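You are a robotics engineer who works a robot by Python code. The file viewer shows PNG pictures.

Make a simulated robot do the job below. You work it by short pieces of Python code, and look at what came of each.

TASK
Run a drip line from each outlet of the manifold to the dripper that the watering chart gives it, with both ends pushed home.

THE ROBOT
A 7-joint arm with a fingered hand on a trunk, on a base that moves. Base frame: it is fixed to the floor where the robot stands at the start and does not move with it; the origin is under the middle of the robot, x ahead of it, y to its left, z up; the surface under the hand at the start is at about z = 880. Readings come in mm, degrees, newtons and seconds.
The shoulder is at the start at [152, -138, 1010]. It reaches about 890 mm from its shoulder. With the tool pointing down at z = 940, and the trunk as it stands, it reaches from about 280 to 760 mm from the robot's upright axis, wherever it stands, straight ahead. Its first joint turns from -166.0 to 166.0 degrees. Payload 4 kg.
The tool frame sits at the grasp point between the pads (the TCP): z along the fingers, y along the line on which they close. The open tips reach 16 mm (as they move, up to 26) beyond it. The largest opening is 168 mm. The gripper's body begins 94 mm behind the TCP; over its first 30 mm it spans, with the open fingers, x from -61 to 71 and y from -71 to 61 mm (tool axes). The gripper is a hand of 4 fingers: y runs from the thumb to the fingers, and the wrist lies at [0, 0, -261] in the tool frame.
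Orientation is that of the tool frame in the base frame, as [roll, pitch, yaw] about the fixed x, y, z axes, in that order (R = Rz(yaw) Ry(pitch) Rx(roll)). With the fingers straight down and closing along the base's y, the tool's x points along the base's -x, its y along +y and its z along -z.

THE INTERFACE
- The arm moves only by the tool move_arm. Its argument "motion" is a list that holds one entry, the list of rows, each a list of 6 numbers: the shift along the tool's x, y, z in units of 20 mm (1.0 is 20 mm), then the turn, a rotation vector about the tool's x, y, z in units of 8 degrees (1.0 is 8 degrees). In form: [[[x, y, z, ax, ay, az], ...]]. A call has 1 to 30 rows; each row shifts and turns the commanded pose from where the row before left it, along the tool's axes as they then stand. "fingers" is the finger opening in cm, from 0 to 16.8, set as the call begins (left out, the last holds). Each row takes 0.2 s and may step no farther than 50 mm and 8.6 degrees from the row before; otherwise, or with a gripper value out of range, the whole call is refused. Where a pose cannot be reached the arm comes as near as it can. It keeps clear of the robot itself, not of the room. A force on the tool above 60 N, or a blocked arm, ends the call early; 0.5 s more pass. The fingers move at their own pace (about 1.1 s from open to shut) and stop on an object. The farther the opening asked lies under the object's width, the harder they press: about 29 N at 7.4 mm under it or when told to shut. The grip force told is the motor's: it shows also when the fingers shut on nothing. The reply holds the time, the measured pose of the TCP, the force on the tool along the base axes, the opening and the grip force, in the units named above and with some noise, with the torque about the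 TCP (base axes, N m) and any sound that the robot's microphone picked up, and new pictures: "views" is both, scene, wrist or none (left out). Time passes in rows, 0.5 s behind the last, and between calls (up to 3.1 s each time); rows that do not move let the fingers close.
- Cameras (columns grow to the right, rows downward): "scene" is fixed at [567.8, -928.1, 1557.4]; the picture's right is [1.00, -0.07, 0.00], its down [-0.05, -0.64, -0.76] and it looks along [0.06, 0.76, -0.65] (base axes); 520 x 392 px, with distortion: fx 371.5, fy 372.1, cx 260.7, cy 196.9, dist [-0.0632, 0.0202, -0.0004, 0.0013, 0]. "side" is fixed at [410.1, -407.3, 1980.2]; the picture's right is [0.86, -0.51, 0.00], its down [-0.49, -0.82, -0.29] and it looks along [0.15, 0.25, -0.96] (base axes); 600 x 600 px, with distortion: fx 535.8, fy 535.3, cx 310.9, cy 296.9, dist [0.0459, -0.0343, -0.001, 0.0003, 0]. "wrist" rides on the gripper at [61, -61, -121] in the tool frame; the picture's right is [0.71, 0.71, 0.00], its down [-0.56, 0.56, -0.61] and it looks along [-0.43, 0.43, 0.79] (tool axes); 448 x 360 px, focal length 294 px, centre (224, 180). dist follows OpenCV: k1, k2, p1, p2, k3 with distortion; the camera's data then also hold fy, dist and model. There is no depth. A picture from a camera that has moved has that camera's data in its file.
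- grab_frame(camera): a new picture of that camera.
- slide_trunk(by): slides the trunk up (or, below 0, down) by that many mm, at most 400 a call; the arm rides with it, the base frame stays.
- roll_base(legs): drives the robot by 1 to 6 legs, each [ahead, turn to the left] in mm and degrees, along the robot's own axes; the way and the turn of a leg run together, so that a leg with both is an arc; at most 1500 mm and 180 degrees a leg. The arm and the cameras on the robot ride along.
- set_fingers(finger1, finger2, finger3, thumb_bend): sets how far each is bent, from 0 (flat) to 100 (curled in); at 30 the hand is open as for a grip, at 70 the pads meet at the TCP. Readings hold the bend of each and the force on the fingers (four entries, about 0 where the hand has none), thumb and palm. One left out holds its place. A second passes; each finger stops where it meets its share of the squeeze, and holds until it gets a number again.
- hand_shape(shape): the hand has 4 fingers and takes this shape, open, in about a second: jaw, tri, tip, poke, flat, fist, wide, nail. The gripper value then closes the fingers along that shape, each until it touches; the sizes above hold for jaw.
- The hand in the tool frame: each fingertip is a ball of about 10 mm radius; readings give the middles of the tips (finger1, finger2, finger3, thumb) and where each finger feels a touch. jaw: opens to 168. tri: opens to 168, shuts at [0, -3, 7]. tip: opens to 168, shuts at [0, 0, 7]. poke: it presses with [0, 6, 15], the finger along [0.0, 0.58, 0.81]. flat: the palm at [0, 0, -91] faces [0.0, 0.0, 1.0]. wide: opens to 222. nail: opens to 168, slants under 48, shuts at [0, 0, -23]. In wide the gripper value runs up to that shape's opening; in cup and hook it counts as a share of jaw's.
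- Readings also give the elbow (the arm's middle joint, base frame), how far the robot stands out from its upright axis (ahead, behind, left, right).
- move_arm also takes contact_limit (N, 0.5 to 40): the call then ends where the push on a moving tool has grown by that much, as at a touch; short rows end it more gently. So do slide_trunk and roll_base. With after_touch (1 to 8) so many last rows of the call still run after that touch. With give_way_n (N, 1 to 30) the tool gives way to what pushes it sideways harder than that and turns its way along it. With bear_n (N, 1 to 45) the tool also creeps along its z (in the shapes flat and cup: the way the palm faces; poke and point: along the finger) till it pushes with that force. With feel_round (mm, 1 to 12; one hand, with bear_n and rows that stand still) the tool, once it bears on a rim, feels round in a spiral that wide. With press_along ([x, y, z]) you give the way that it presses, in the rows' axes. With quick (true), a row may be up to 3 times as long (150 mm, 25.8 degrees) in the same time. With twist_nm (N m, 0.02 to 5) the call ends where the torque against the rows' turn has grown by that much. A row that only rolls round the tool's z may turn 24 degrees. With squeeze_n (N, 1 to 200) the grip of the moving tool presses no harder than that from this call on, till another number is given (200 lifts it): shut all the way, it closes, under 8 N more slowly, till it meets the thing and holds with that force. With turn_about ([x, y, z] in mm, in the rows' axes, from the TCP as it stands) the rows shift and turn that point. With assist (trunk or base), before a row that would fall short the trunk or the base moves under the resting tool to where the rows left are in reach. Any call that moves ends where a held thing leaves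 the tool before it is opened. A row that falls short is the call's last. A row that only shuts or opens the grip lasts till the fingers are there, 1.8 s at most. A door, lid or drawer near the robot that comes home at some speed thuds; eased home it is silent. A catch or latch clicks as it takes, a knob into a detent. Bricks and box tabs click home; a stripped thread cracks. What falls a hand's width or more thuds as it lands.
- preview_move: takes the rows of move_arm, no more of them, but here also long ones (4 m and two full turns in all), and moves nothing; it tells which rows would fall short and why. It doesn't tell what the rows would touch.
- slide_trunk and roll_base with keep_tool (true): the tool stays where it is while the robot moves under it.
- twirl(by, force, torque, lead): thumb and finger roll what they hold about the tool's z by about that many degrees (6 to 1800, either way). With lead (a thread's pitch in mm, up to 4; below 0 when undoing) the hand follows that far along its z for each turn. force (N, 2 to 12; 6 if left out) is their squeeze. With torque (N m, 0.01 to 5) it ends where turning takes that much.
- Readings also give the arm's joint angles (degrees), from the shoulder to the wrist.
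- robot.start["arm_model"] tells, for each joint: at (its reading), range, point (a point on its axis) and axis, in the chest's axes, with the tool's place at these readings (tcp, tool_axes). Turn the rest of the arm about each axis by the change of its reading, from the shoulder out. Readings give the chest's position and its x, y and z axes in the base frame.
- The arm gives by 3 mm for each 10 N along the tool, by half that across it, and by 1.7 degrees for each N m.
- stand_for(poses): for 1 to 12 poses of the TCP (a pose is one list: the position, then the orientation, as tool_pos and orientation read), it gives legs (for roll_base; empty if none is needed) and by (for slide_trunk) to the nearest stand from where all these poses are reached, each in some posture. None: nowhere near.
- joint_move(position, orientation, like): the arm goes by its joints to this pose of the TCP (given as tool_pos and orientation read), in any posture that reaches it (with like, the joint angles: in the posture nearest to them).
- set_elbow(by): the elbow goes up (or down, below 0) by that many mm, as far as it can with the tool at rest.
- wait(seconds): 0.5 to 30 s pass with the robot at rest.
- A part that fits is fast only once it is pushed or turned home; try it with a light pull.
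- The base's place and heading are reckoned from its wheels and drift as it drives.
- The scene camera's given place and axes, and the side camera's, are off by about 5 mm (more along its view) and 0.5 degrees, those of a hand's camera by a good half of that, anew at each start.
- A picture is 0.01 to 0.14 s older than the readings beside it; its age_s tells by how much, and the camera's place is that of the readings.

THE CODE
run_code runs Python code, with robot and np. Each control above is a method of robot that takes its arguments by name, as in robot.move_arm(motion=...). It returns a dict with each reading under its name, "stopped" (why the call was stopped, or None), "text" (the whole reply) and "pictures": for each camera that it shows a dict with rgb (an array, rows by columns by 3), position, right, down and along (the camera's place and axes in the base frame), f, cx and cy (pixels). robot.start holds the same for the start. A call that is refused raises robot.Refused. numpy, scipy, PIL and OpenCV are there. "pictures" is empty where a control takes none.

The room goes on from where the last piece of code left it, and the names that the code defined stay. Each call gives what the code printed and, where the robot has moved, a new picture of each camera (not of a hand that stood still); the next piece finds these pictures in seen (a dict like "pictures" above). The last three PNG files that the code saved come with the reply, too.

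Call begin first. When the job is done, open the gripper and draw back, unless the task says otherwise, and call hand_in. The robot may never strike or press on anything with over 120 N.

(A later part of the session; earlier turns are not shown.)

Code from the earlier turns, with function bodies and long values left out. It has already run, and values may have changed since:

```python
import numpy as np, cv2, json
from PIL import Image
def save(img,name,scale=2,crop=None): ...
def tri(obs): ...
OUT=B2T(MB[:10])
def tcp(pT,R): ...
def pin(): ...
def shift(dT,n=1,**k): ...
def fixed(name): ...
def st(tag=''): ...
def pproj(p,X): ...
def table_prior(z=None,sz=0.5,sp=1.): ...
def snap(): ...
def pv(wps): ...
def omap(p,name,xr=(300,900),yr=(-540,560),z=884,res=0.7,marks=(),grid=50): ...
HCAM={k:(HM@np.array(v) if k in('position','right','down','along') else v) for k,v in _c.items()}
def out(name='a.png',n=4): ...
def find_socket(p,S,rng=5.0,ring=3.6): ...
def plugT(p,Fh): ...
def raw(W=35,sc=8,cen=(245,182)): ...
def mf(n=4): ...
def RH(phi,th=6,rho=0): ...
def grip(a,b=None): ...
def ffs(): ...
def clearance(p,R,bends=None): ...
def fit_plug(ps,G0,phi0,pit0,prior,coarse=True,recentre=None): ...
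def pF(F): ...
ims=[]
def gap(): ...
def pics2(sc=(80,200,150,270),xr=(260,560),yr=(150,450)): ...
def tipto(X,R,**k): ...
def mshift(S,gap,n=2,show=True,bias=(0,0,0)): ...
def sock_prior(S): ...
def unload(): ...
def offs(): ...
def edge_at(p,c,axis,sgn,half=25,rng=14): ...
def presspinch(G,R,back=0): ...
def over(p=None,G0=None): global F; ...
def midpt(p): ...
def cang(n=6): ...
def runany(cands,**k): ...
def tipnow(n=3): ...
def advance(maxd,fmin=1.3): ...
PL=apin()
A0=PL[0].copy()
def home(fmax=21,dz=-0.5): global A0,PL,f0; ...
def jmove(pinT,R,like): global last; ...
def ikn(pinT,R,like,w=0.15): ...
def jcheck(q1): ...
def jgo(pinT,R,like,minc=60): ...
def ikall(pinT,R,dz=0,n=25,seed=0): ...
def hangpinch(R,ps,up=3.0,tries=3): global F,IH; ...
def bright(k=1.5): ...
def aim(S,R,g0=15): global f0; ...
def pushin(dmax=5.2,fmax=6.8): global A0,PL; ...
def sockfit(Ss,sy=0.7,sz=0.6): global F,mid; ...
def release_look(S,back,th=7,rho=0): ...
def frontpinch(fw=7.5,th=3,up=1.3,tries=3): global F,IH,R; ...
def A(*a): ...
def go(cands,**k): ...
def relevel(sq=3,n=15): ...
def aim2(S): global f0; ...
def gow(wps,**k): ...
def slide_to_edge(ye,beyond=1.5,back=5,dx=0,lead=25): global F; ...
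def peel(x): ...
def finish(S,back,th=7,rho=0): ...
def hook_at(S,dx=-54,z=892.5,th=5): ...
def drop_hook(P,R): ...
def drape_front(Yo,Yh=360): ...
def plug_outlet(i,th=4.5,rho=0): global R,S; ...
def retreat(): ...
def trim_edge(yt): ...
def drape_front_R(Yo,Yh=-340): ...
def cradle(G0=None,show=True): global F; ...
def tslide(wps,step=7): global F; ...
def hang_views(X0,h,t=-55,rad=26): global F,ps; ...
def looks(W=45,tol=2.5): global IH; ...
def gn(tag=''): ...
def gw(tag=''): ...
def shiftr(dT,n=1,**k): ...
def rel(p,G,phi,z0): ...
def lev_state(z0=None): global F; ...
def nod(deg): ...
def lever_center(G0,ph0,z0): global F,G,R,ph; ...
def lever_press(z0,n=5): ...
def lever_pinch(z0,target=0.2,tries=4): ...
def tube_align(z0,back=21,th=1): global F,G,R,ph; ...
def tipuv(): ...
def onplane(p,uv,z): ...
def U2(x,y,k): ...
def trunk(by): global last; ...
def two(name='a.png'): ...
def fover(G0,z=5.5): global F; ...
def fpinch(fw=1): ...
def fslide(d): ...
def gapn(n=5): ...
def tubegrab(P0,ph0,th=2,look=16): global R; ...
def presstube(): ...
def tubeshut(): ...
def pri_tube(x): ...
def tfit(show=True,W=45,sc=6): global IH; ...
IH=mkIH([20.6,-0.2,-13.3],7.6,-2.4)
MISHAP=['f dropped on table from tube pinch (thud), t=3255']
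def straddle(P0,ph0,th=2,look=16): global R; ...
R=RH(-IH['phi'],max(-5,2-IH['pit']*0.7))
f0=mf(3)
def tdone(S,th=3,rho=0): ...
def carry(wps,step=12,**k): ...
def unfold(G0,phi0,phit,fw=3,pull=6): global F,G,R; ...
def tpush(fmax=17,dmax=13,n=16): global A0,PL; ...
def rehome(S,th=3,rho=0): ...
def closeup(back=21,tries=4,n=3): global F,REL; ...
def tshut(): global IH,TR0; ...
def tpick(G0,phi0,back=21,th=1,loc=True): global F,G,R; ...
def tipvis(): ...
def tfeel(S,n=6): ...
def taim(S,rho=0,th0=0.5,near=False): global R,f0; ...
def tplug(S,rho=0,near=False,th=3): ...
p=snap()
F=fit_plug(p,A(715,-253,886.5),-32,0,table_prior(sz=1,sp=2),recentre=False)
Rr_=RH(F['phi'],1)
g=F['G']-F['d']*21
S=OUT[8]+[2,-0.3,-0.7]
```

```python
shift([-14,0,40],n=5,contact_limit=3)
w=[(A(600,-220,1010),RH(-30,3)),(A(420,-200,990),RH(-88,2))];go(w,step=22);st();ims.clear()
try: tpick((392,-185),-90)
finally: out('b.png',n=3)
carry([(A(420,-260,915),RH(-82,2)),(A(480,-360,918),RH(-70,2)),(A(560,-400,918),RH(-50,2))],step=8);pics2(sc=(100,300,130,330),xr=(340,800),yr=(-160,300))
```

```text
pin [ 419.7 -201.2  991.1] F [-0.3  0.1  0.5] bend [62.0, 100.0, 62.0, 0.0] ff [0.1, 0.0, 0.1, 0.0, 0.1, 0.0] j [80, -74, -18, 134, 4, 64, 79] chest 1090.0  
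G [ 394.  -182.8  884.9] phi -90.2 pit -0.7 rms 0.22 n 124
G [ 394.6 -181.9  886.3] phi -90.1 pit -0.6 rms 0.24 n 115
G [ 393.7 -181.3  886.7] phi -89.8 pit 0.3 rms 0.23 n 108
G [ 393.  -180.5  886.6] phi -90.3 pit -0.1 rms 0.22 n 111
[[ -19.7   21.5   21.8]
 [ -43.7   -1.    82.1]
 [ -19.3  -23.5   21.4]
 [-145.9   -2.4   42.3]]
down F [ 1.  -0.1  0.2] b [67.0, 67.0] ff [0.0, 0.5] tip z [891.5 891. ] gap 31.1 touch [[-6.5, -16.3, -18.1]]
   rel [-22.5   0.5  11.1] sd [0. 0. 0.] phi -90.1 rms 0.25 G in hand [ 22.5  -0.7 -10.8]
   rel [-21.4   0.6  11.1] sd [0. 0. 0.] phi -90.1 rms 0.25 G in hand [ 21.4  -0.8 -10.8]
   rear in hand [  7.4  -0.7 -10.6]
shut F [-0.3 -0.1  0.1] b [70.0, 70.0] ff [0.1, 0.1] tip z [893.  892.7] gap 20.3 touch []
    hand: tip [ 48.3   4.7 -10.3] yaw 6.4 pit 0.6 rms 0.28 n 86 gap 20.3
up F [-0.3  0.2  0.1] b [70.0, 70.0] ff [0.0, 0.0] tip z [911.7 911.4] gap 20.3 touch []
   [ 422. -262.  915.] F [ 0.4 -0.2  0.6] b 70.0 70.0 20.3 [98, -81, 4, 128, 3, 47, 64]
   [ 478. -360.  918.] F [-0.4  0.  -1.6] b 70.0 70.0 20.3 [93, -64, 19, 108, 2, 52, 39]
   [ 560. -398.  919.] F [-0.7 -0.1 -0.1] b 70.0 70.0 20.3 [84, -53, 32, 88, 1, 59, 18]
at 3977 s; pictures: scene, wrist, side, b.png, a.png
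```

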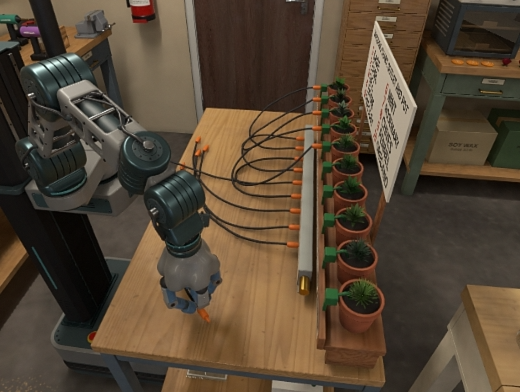

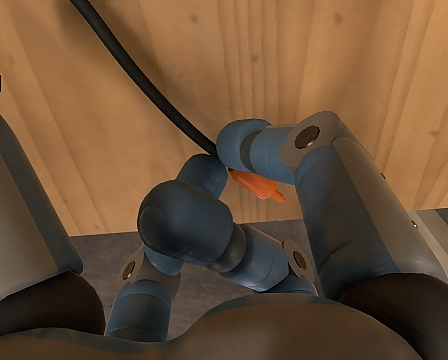

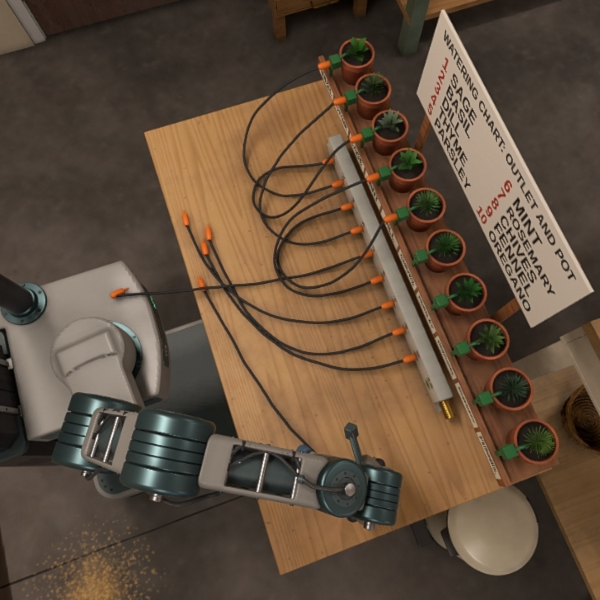

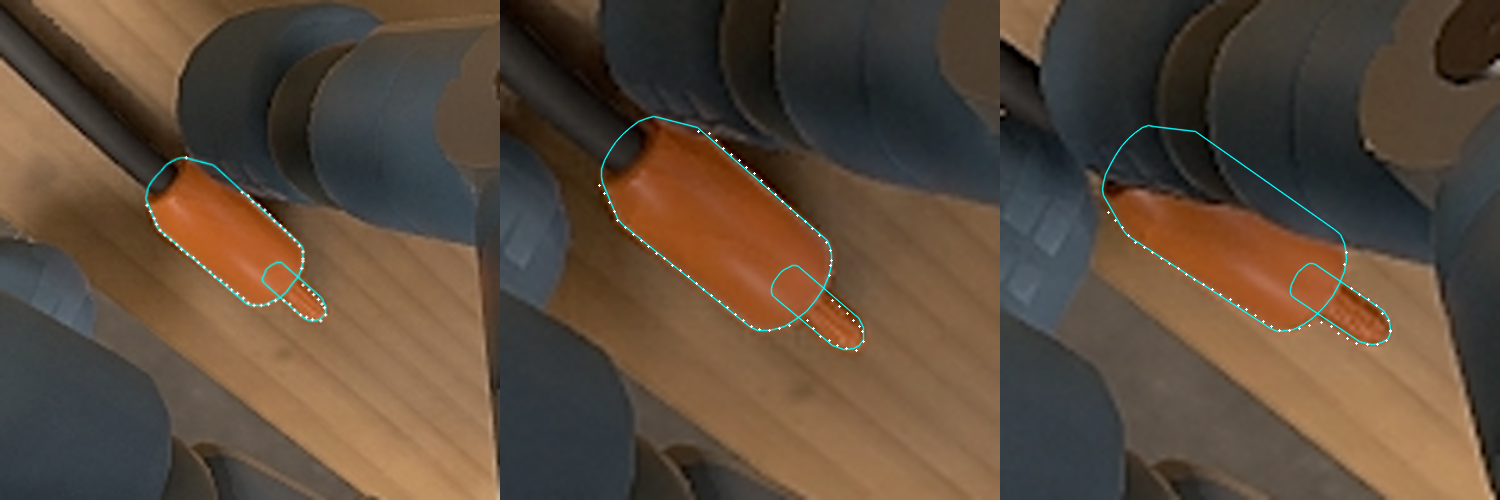

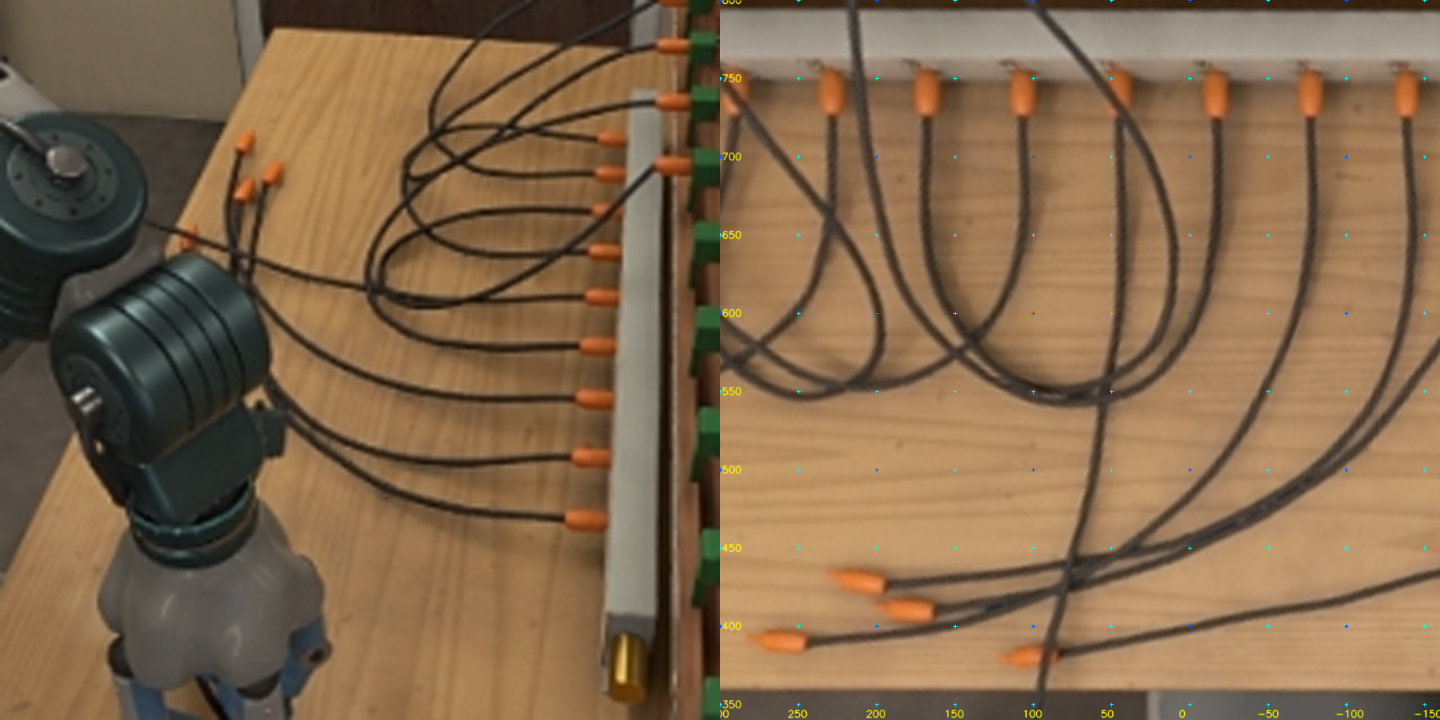

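```python
carry([(A(630,-360,920),RH(-30,2)),(A(670,-290,918),RH(-12,2))],step=8);tfit(show=False)
ims.clear();S=OUT[9]+[2,-0.4,-0.7];tplug(S)
```

```text
[ 629. -360.  919.] F [ 0.7 -0.1  0.3] b 70.0 70.0 20.3 [77, -52, 37, 78, 1, 63, 5]
   [ 671. -289.  919.] F [ 0.   0.3 -0.2] b 70.0 70.0 20.3 [71, -55, 38, 77, 0, 63, -4]
    hand: tip [ 48.5   4.6 -10.1] yaw 6.0 pit 0.8 rms 0.21 n 88 gap 20.3
    hand: tip [48.6  4.2 -9.9] yaw 5.5 pit 1.1 rms 0.28 n 90 gap 20.3
   tip-socket [-5.8  0.6 -0.3] yaw -0.3 pit 0.5 S-model [ 0.  -0.4  0.3] score 32
   tip-socket [-4.9  0.7  1.3] yaw -0.2 pit 0.4 S-model [ 0.  -2.  -1.8] score 28
   tip-socket [-1.7 -1.7 -1.2] yaw -0.1 pit 0.5 S-model [0.  0.6 1.4] score 30
   0 tip-S [ 0.6 -0.5  1.5] F [-0.3  0.2 -0.1] [0.1, 0.0] 20.3
   1 tip-S [ 2.3 -0.4  0.4] F [-0.1  0.   0.1] [0.2, 0.0] 20.3
   2 tip-S [ 3.3 -0.3 -0.7] F [-0.4 -0.   0.2] [0.1, 0.0] 20.3
   3 tip-S [ 5.7 -1.  -0.1] F [-1.9  0.  -0.2] [0.3, 0.1] 20.3
   tip g/r [0.8 0.8 0.7] [24. 26. 34.]
   test push [-4.2  0.5  0.2] [0.9 2.2 0.2]
  in [ 2.1 -1.7 -0.7] F [-4.2 -0.  -0.2] 20.3 [0.5, 0.0]
  in [2.7 1.6 0.2] F [-6.2 -0.2  0.2] 20.3 [0.4, 0.2]
  in [ 3.3  0.5 -0.4] F [-7.9 -0.1  0. ] 20.3 [0.7, 0.1]
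  in [ 4.3 -0.8  0. ] F [-9.5  0.2 -0.1] 20.3 [1.1, 0.2]
  in [ 5.3 -1.   0.5] F [-10.4  -0.2   0.2] 18.8 [1.1, 0.3]
  in [ 4.6 -1.2 -1.1] F [-11.2  -0.    0.4] 18.8 [1.3, 0.7]
  in [ 5.8 -1.6  1.1] F [-13.3  -0.2   0. ] 18.8 [1.3, 1.0]
   >> heard: snap
  in [ 8.7 -1.  -1.5] F [-10.1  -0.8  -0.1] 18.8 [0.9, 1.0]
SNAPPED
G [ 742.1 -261.3  904.9] phi -1.8 pit 0.5 rms 0.16 n 95
G-mid [ 28.2  -1.  -12.8]
G-S [-13.7   0.1  -0.3]
at 4022 s; pictures: scene, wrist, side, a.png
```

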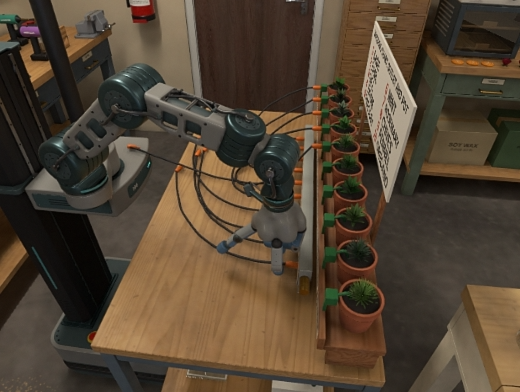

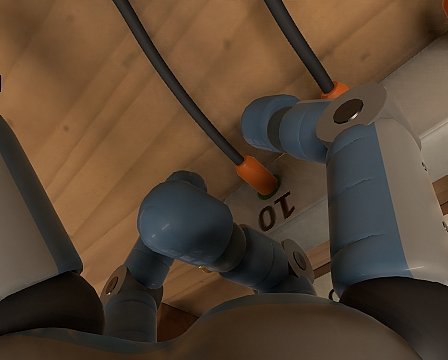

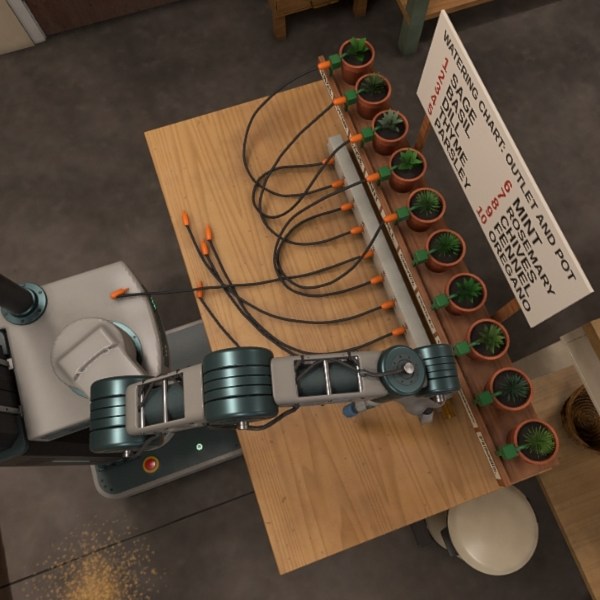

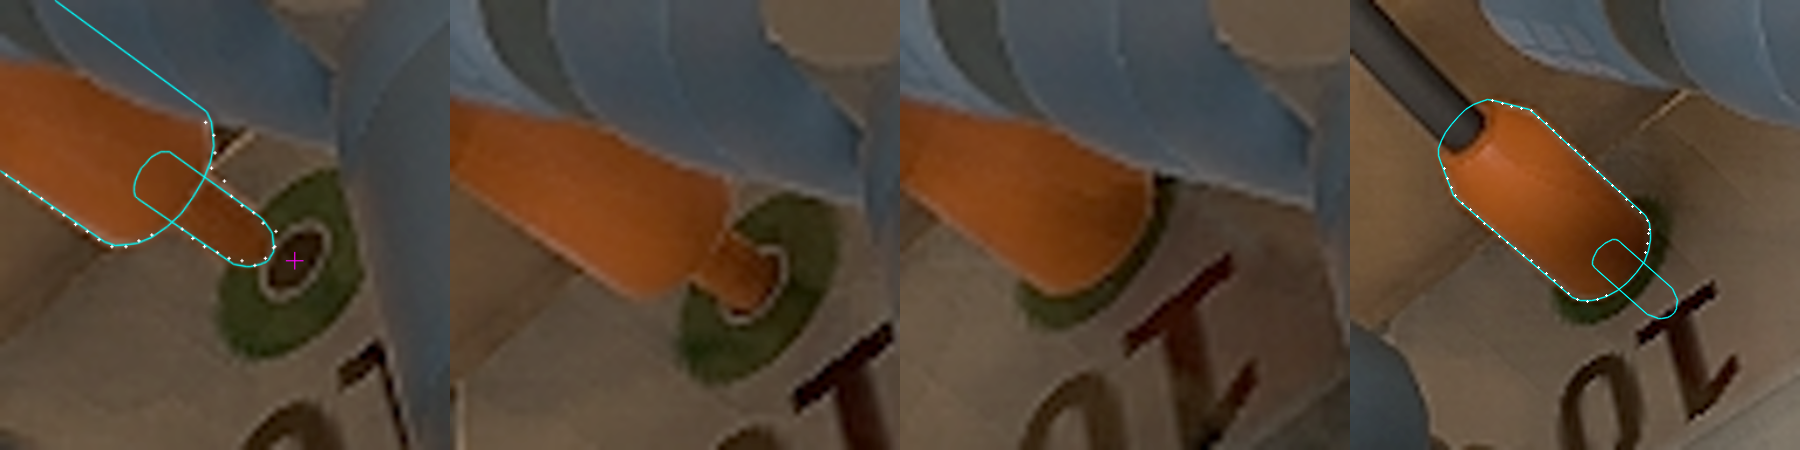

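```python
shift([-14,0,40],n=5,contact_limit=3);go([(A(600,-330,1040),RH(-30,3)),(A(520,-480,1080),RH(-70,3))],step=25);st()
sd=fixed('side');sn=fixed('scene');omap(sd,'a.png',xr=(180,800),yr=(-350,400),res=0.6);save(sn['rgb'][90:290,90:330],'b.png',5)
for a,b in (((132,146),(118,294)),((153,156),(160,292)),((185,168),(215,287)),((215,177),(260,283))): print(tri([(sn,a),(sd,b)]))
```

```text
pin [ 521.7 -481.6 1081.8] F [-0.2 -0.4 -0.1] bend [62.0, 100.0, 62.0, 0.0] ff [0.0, 0.0, 0.1, 0.0, 0.1, 0.0] j [59, -14, 25, 65, 29, 87, -5] chest 1089.7  
(array([222.6, 115.3, 940.9]), [0.7, 0.7])
(array([297.1,  96.8, 922.3]), [2.6, 2.6])
(array([403.5,  76. , 901.3]), [4.6, 4.6])
(array([497.5,  57.6, 888.6]), [3.0, 3.0])
at 4028 s; pictures: scene, wrist, side, a.png, b.png
```

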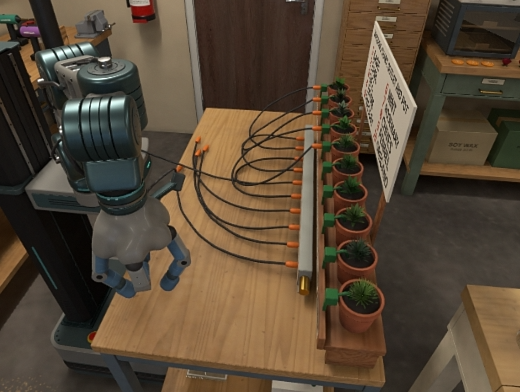

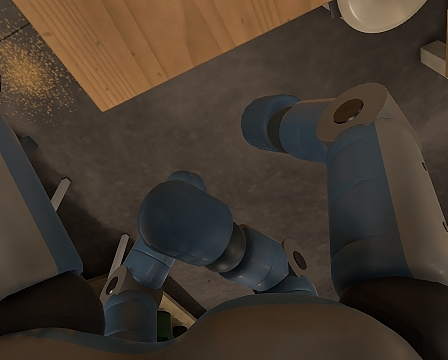

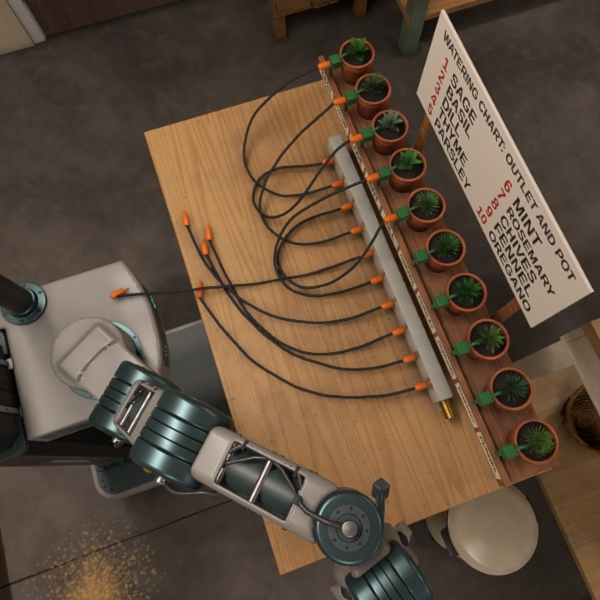

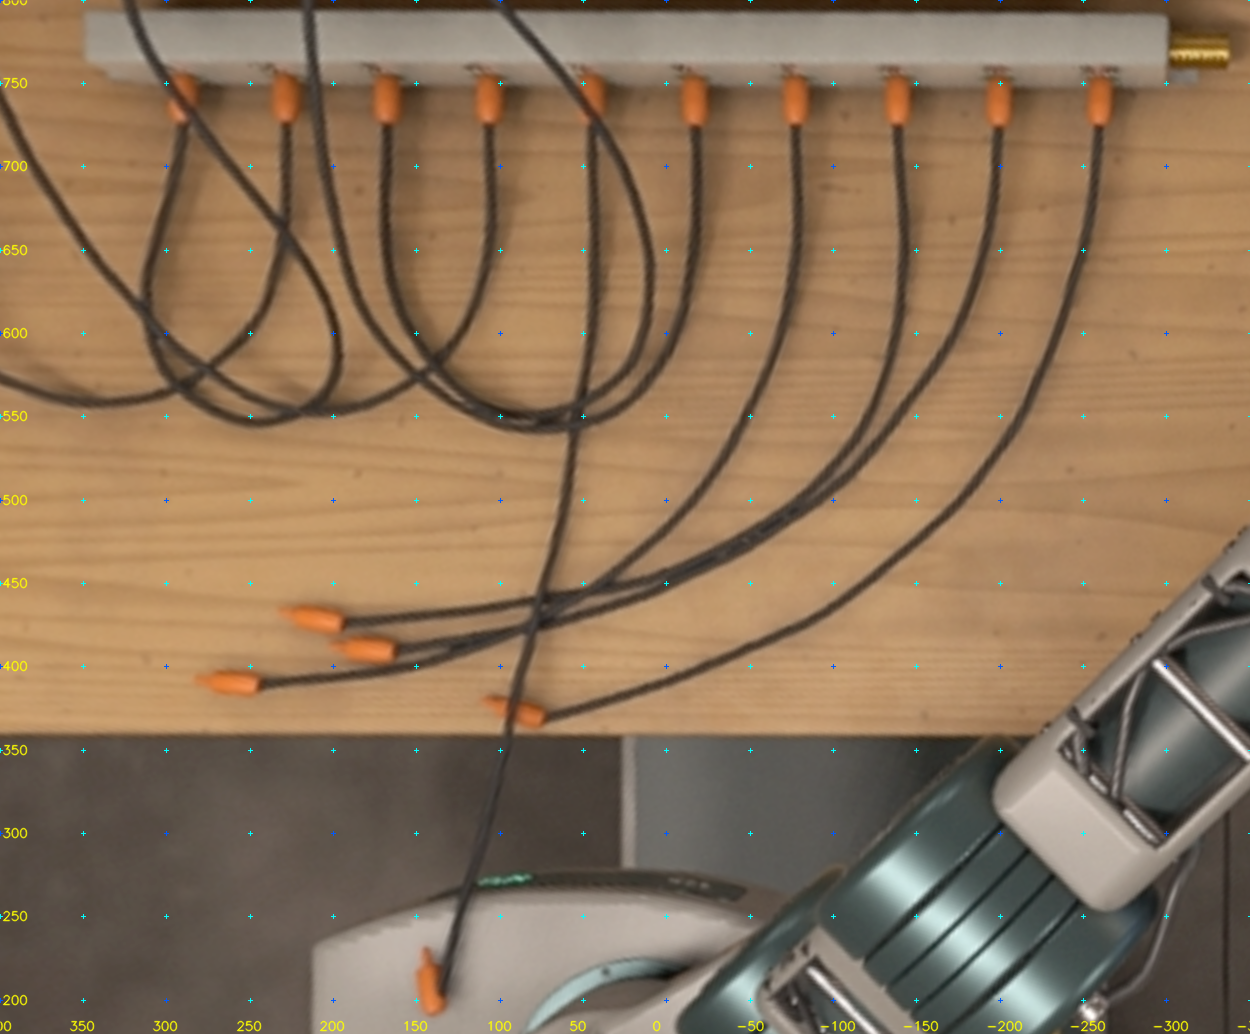

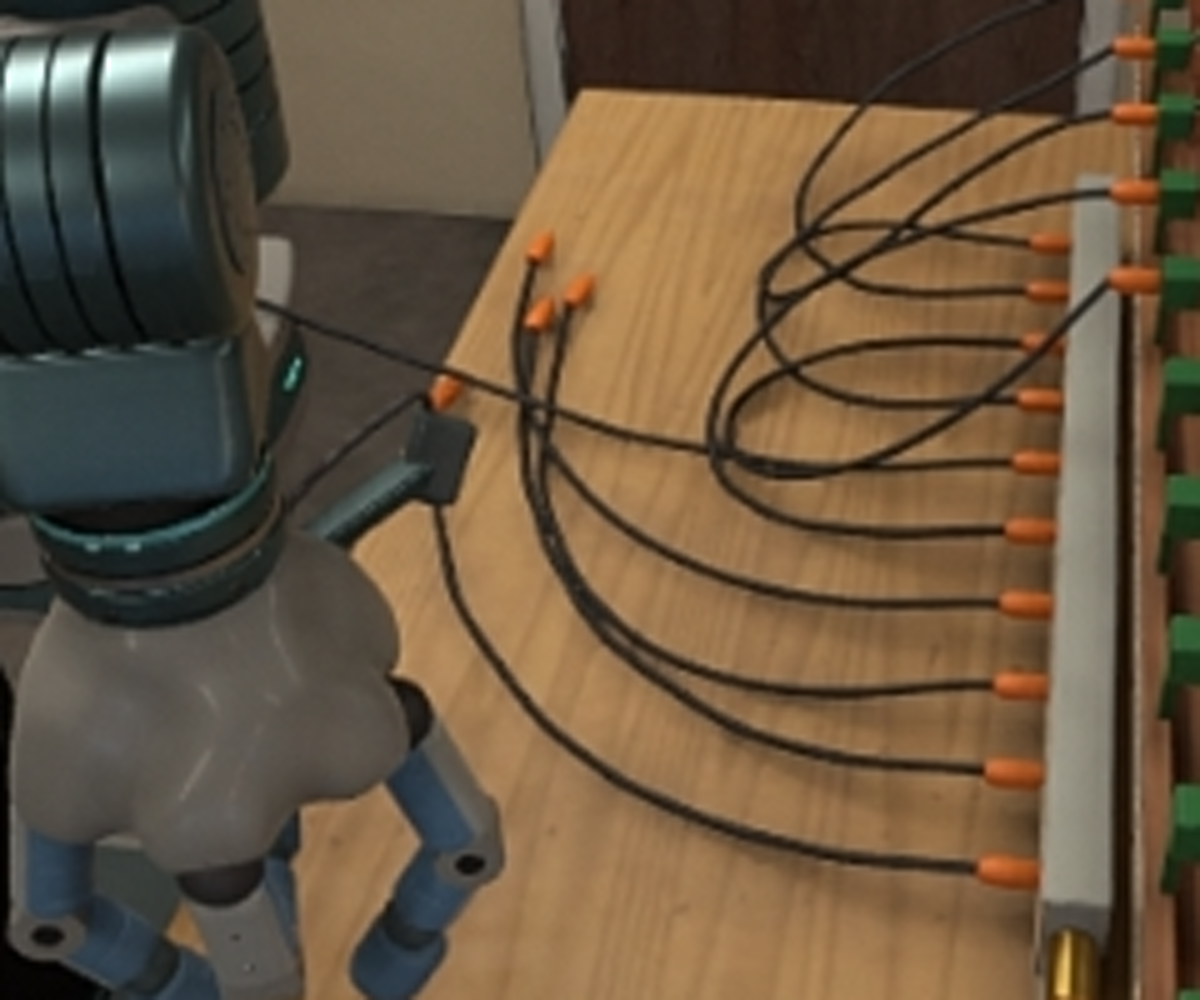

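```python
for h in (170,190,205):
    print(h,ikall(A(402,77,892),RH(h,2),n=16))
    print('  ',pv([(A(480,-200,1020),RH(250,2)),(A(430,40,990),RH(h+10,2)),(A(402,77,940),RH(h,2)),(A(402,77,892),RH(h,2))]))
for P_ in ((391,240),(430,188),(411,157),(375,65)): print(P_,ikall(A(P_[0],P_[1],891),RH(88,1),n=12))
```

```text
170 [(15, [62, -114, 6, 132, -2, 43, -116]), (2, [-91, 110, 3, 136, 0, 44, 170])]
   ('every row is in reach', (21.0, 'th', 'table'))
190 [(14, [60, -113, 5, 133, -2, 44, -136]), (13, [-94, 112, 4, 134, 1, 44, 151])]
   ('every row is in reach', (21.0, 'th', 'table'))
205 [(14, [59, -113, 5, 133, -1, 44, -150]), (13, [-95, 112, 4, 134, 2, 44, 137])]
   ('every row is in reach', (21.0, 'th', 'table'))
(391, 240) [(23, [24, -100, 12, 124, 0, 43, -12]), (19, [-111, 95, 9, 128, -1, 43, -71])]
(430, 188) [(22, [36, -101, 11, 125, -1, 43, -23]), (20, [-102, 98, 10, 127, -1, 43, -83])]
(411, 157) [(19, [44, -108, 9, 128, -1, 42, -23]), (17, [-104, 106, 7, 130, -1, 43, -89])]
(375, 65) [(11, [70, -124, 3, 136, -1, 41, -33]), (11, [-101, 124, 2, 136, -1, 42, -110])]
at 4028 s; pictures: scene, wrist, side
```

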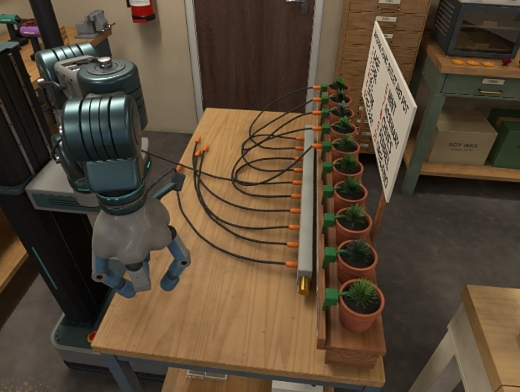

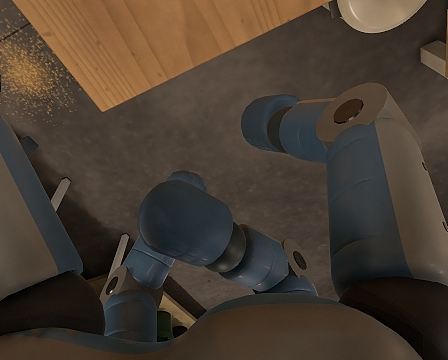

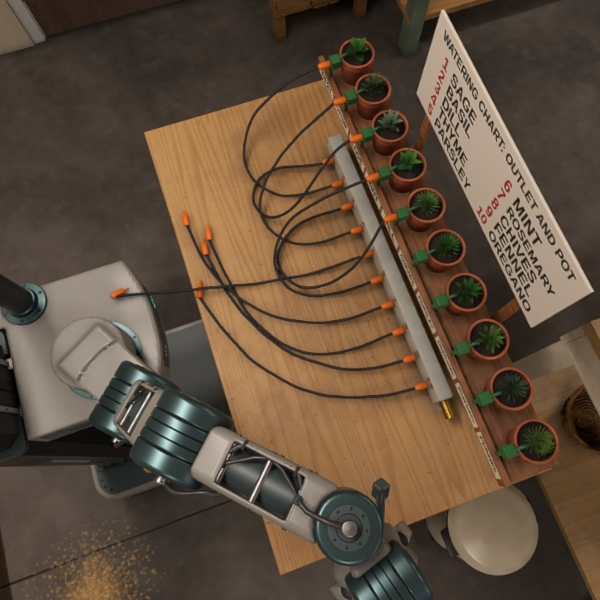

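```python
go([(A(480,-200,1020),RH(250,2)),(A(440,20,995),RH(195,2))],step=22,astep=6);st();grip(60)
go([(A(410,60,960),RH(178,2))],step=10,contact_limit=3);st();p1=snap()
go([(A(405,85,935),RH(178,2))],step=8,contact_limit=3);st();p2=snap()
Image.fromarray(np.hstack([cv2.resize(p['rgb'],None,fx=2,fy=2,interpolation=cv2.INTER_CUBIC) for p in (p1,p2)])).save('a.png')
Image.fromarray(np.hstack([omap(p,None,xr=(340,500),yr=(0,160),z=901,res=0.25,grid=20) for p in (p1,p2)])).save('b.png')
```

```text
pin [442.3  21.8 993.4] F [0.1 0.3 0.4] bend [62.0, 100.0, 62.0, 0.0] ff [0.0, 0.0, 0.0, 0.1, 0.0, 0.0] j [-48, 76, -23, 138, 4, 67, 134] chest 1092.2  
 pin [411.9  58.8 960.4] F [0.1 0.3 0.1] bend [60.0, 100.0, 60.0, 0.0] ff [0.0, 0.0, 0.0, 0.0, 0.0, 0.1] j [-63, 88, -20, 142, 2, 60, 156] chest 1091.2  
 pin [403.1  87.  932.9] F [-0.4  0.1 -0.3] bend [60.0, 100.0, 60.0, 0.0] ff [0.0, 0.0, 0.0, 0.1, 0.0, 0.0] j [-68, 88, -18, 147, 0, 53, 162] chest 1093.8
at 4041 s; pictures: scene, wrist, side, a.png, b.png
```

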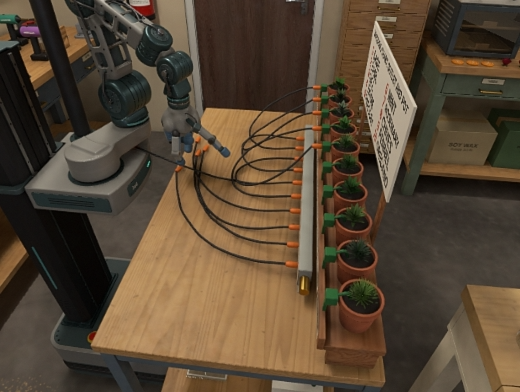

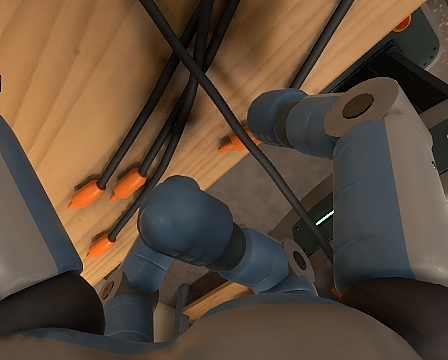

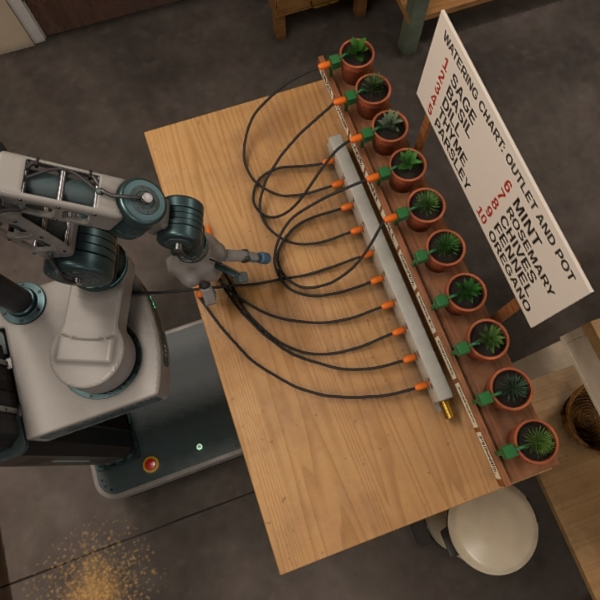

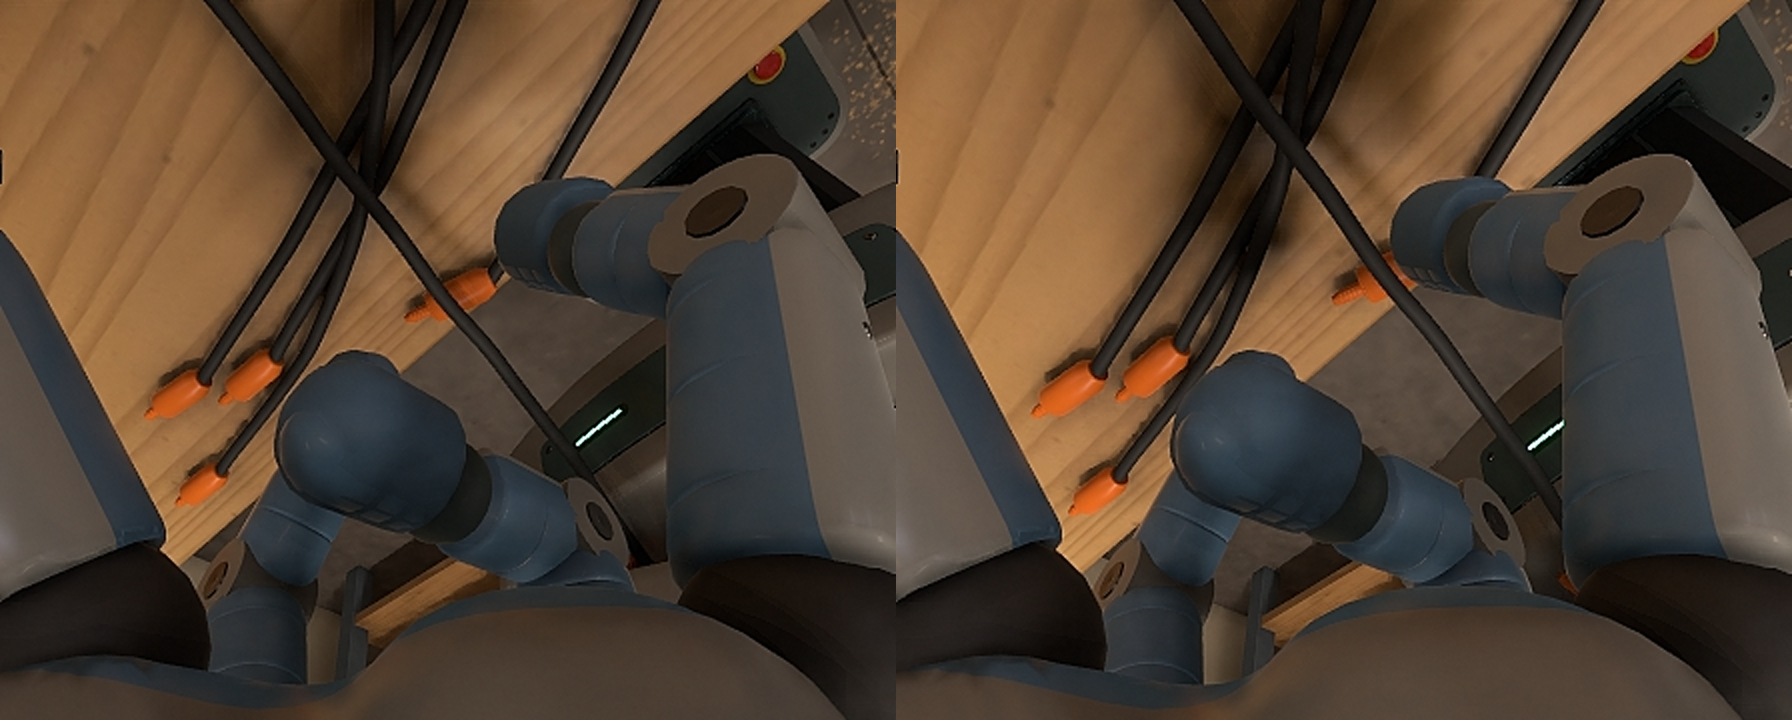

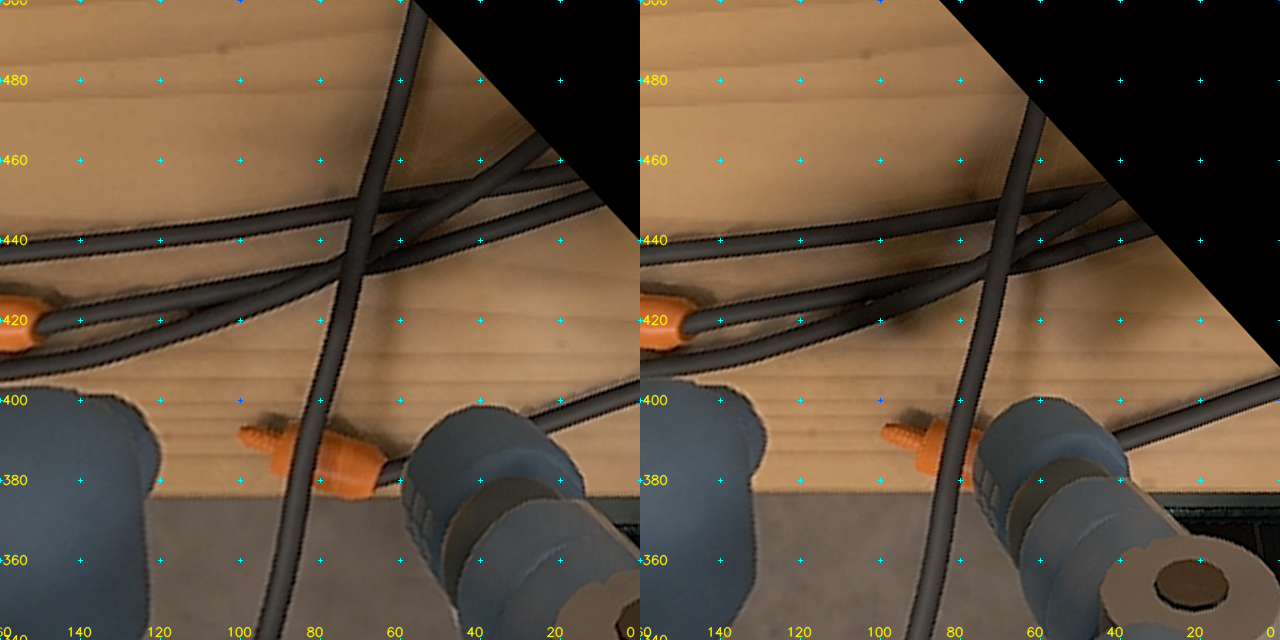

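```python
ims.clear();R=RH(175,2);grip(64)
go([(A(397,79,915),R)],step=6,contact_limit=2.5);raw(110,2,(224,170));grip(65)
go([(A(397,79,892.5),R)],step=4,contact_limit=2.5,minc=-10);gw('down');raw(110,2,(224,170));grip(68);grip(71);gw('hook');raw(110,2,(224,170))
gow([(A(400,74,915),R),(A(410,50,925),RH(185,2))],step=6,contact_limit=3,minc=-10);gw('up');raw(110,2,(224,170));out()
```

```text
down F [ 0.2 -0.1 -0.4] b [65.0, 65.0] ff [0.1, 0.1] tip z [892.9 892.6] gap 40.0 touch []
hook F [0.2 0.1 0.2] b [70.0, 70.0] ff [0.0, 0.1] tip z [893.5 894.1] gap 18.1 touch []
up F [-0.1 -0.5 -0.4] b [70.0, 70.0] ff [0.0, 0.0] tip z [923.8 924.4] gap 18.1 touch []
at 4052 s; pictures: scene, wrist, side, a.png
```

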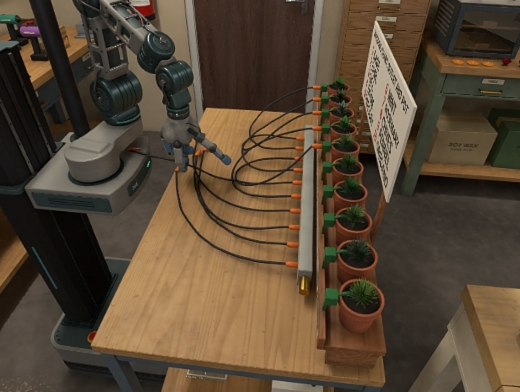

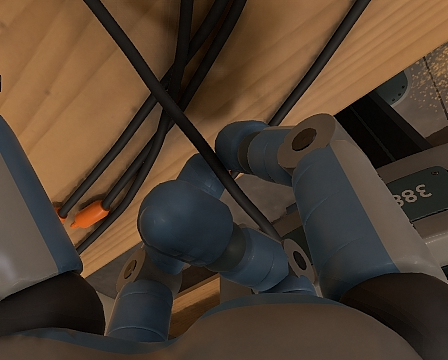

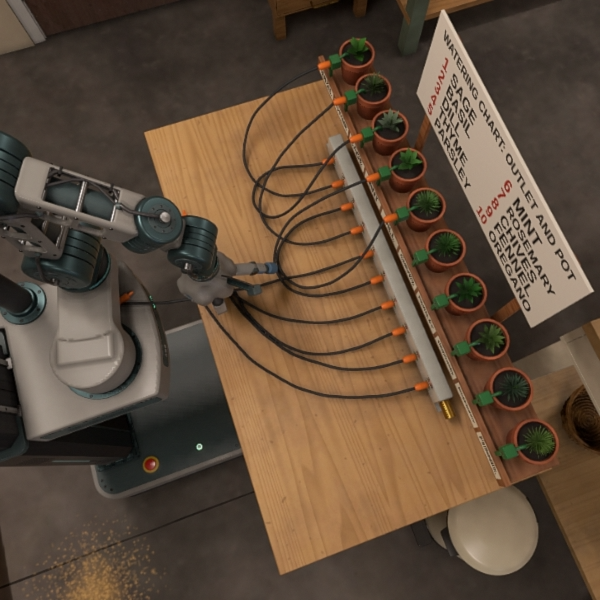

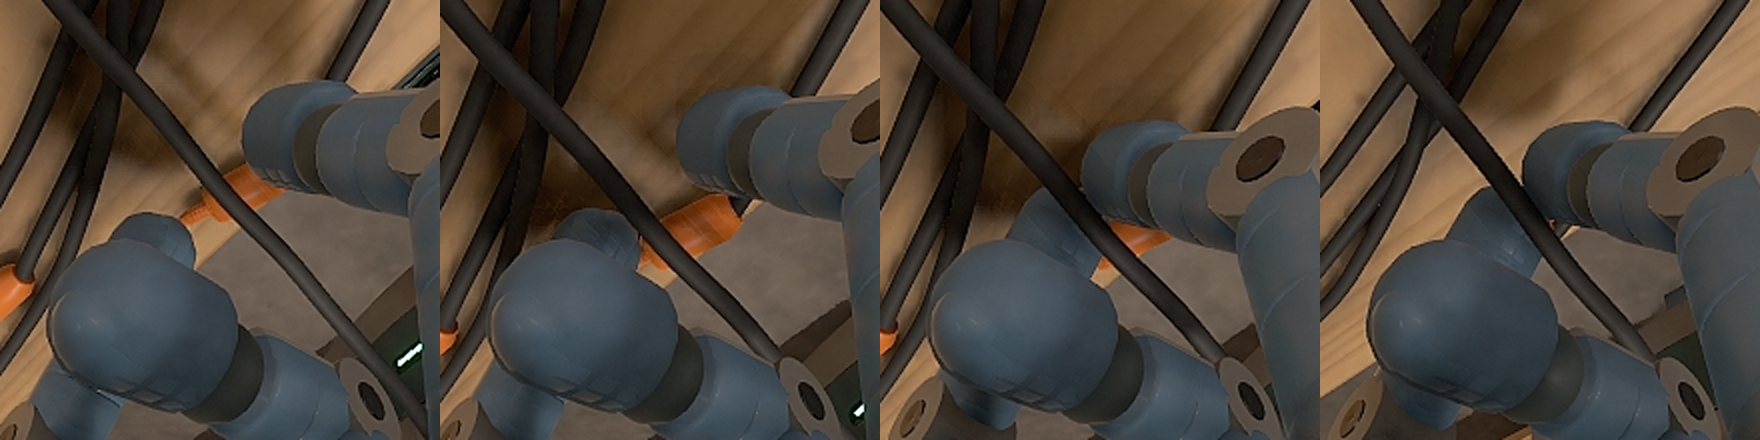

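```python
w=[(A(430,-20,965),RH(195,2)),(A(440,-130,985),RH(210,2)),(A(440,-240,975),RH(224,2))]
print(pv(w));ims.clear()
for x in w: gow([x],step=10,astep=4,contact_limit=3);gw();raw(150,2,(224,180))
out('b.png',3);pics2(sc=(120,340,100,320),xr=(300,800),yr=(-380,120))
```

```text
('every row is in reach', (56.6, 'th', 'table'))
 F [-0.5  0.1  0.3] b [70.0, 70.0] ff [0.0, 0.0] tip z [965.2 966. ] gap 18.1 touch []
 F [ 0.6  0.7 -0.7] b [70.0, 70.0] ff [0.1, 0.0] tip z [986.3 986.9] gap 18.1 touch []
 F [ 1.8  2.1 -1.5] b [70.0, 70.0] ff [0.0, 0.0] tip z [975.  975.7] gap 18.1 touch []
at 4069 s; pictures: scene, wrist, side, b.png, a.png
```

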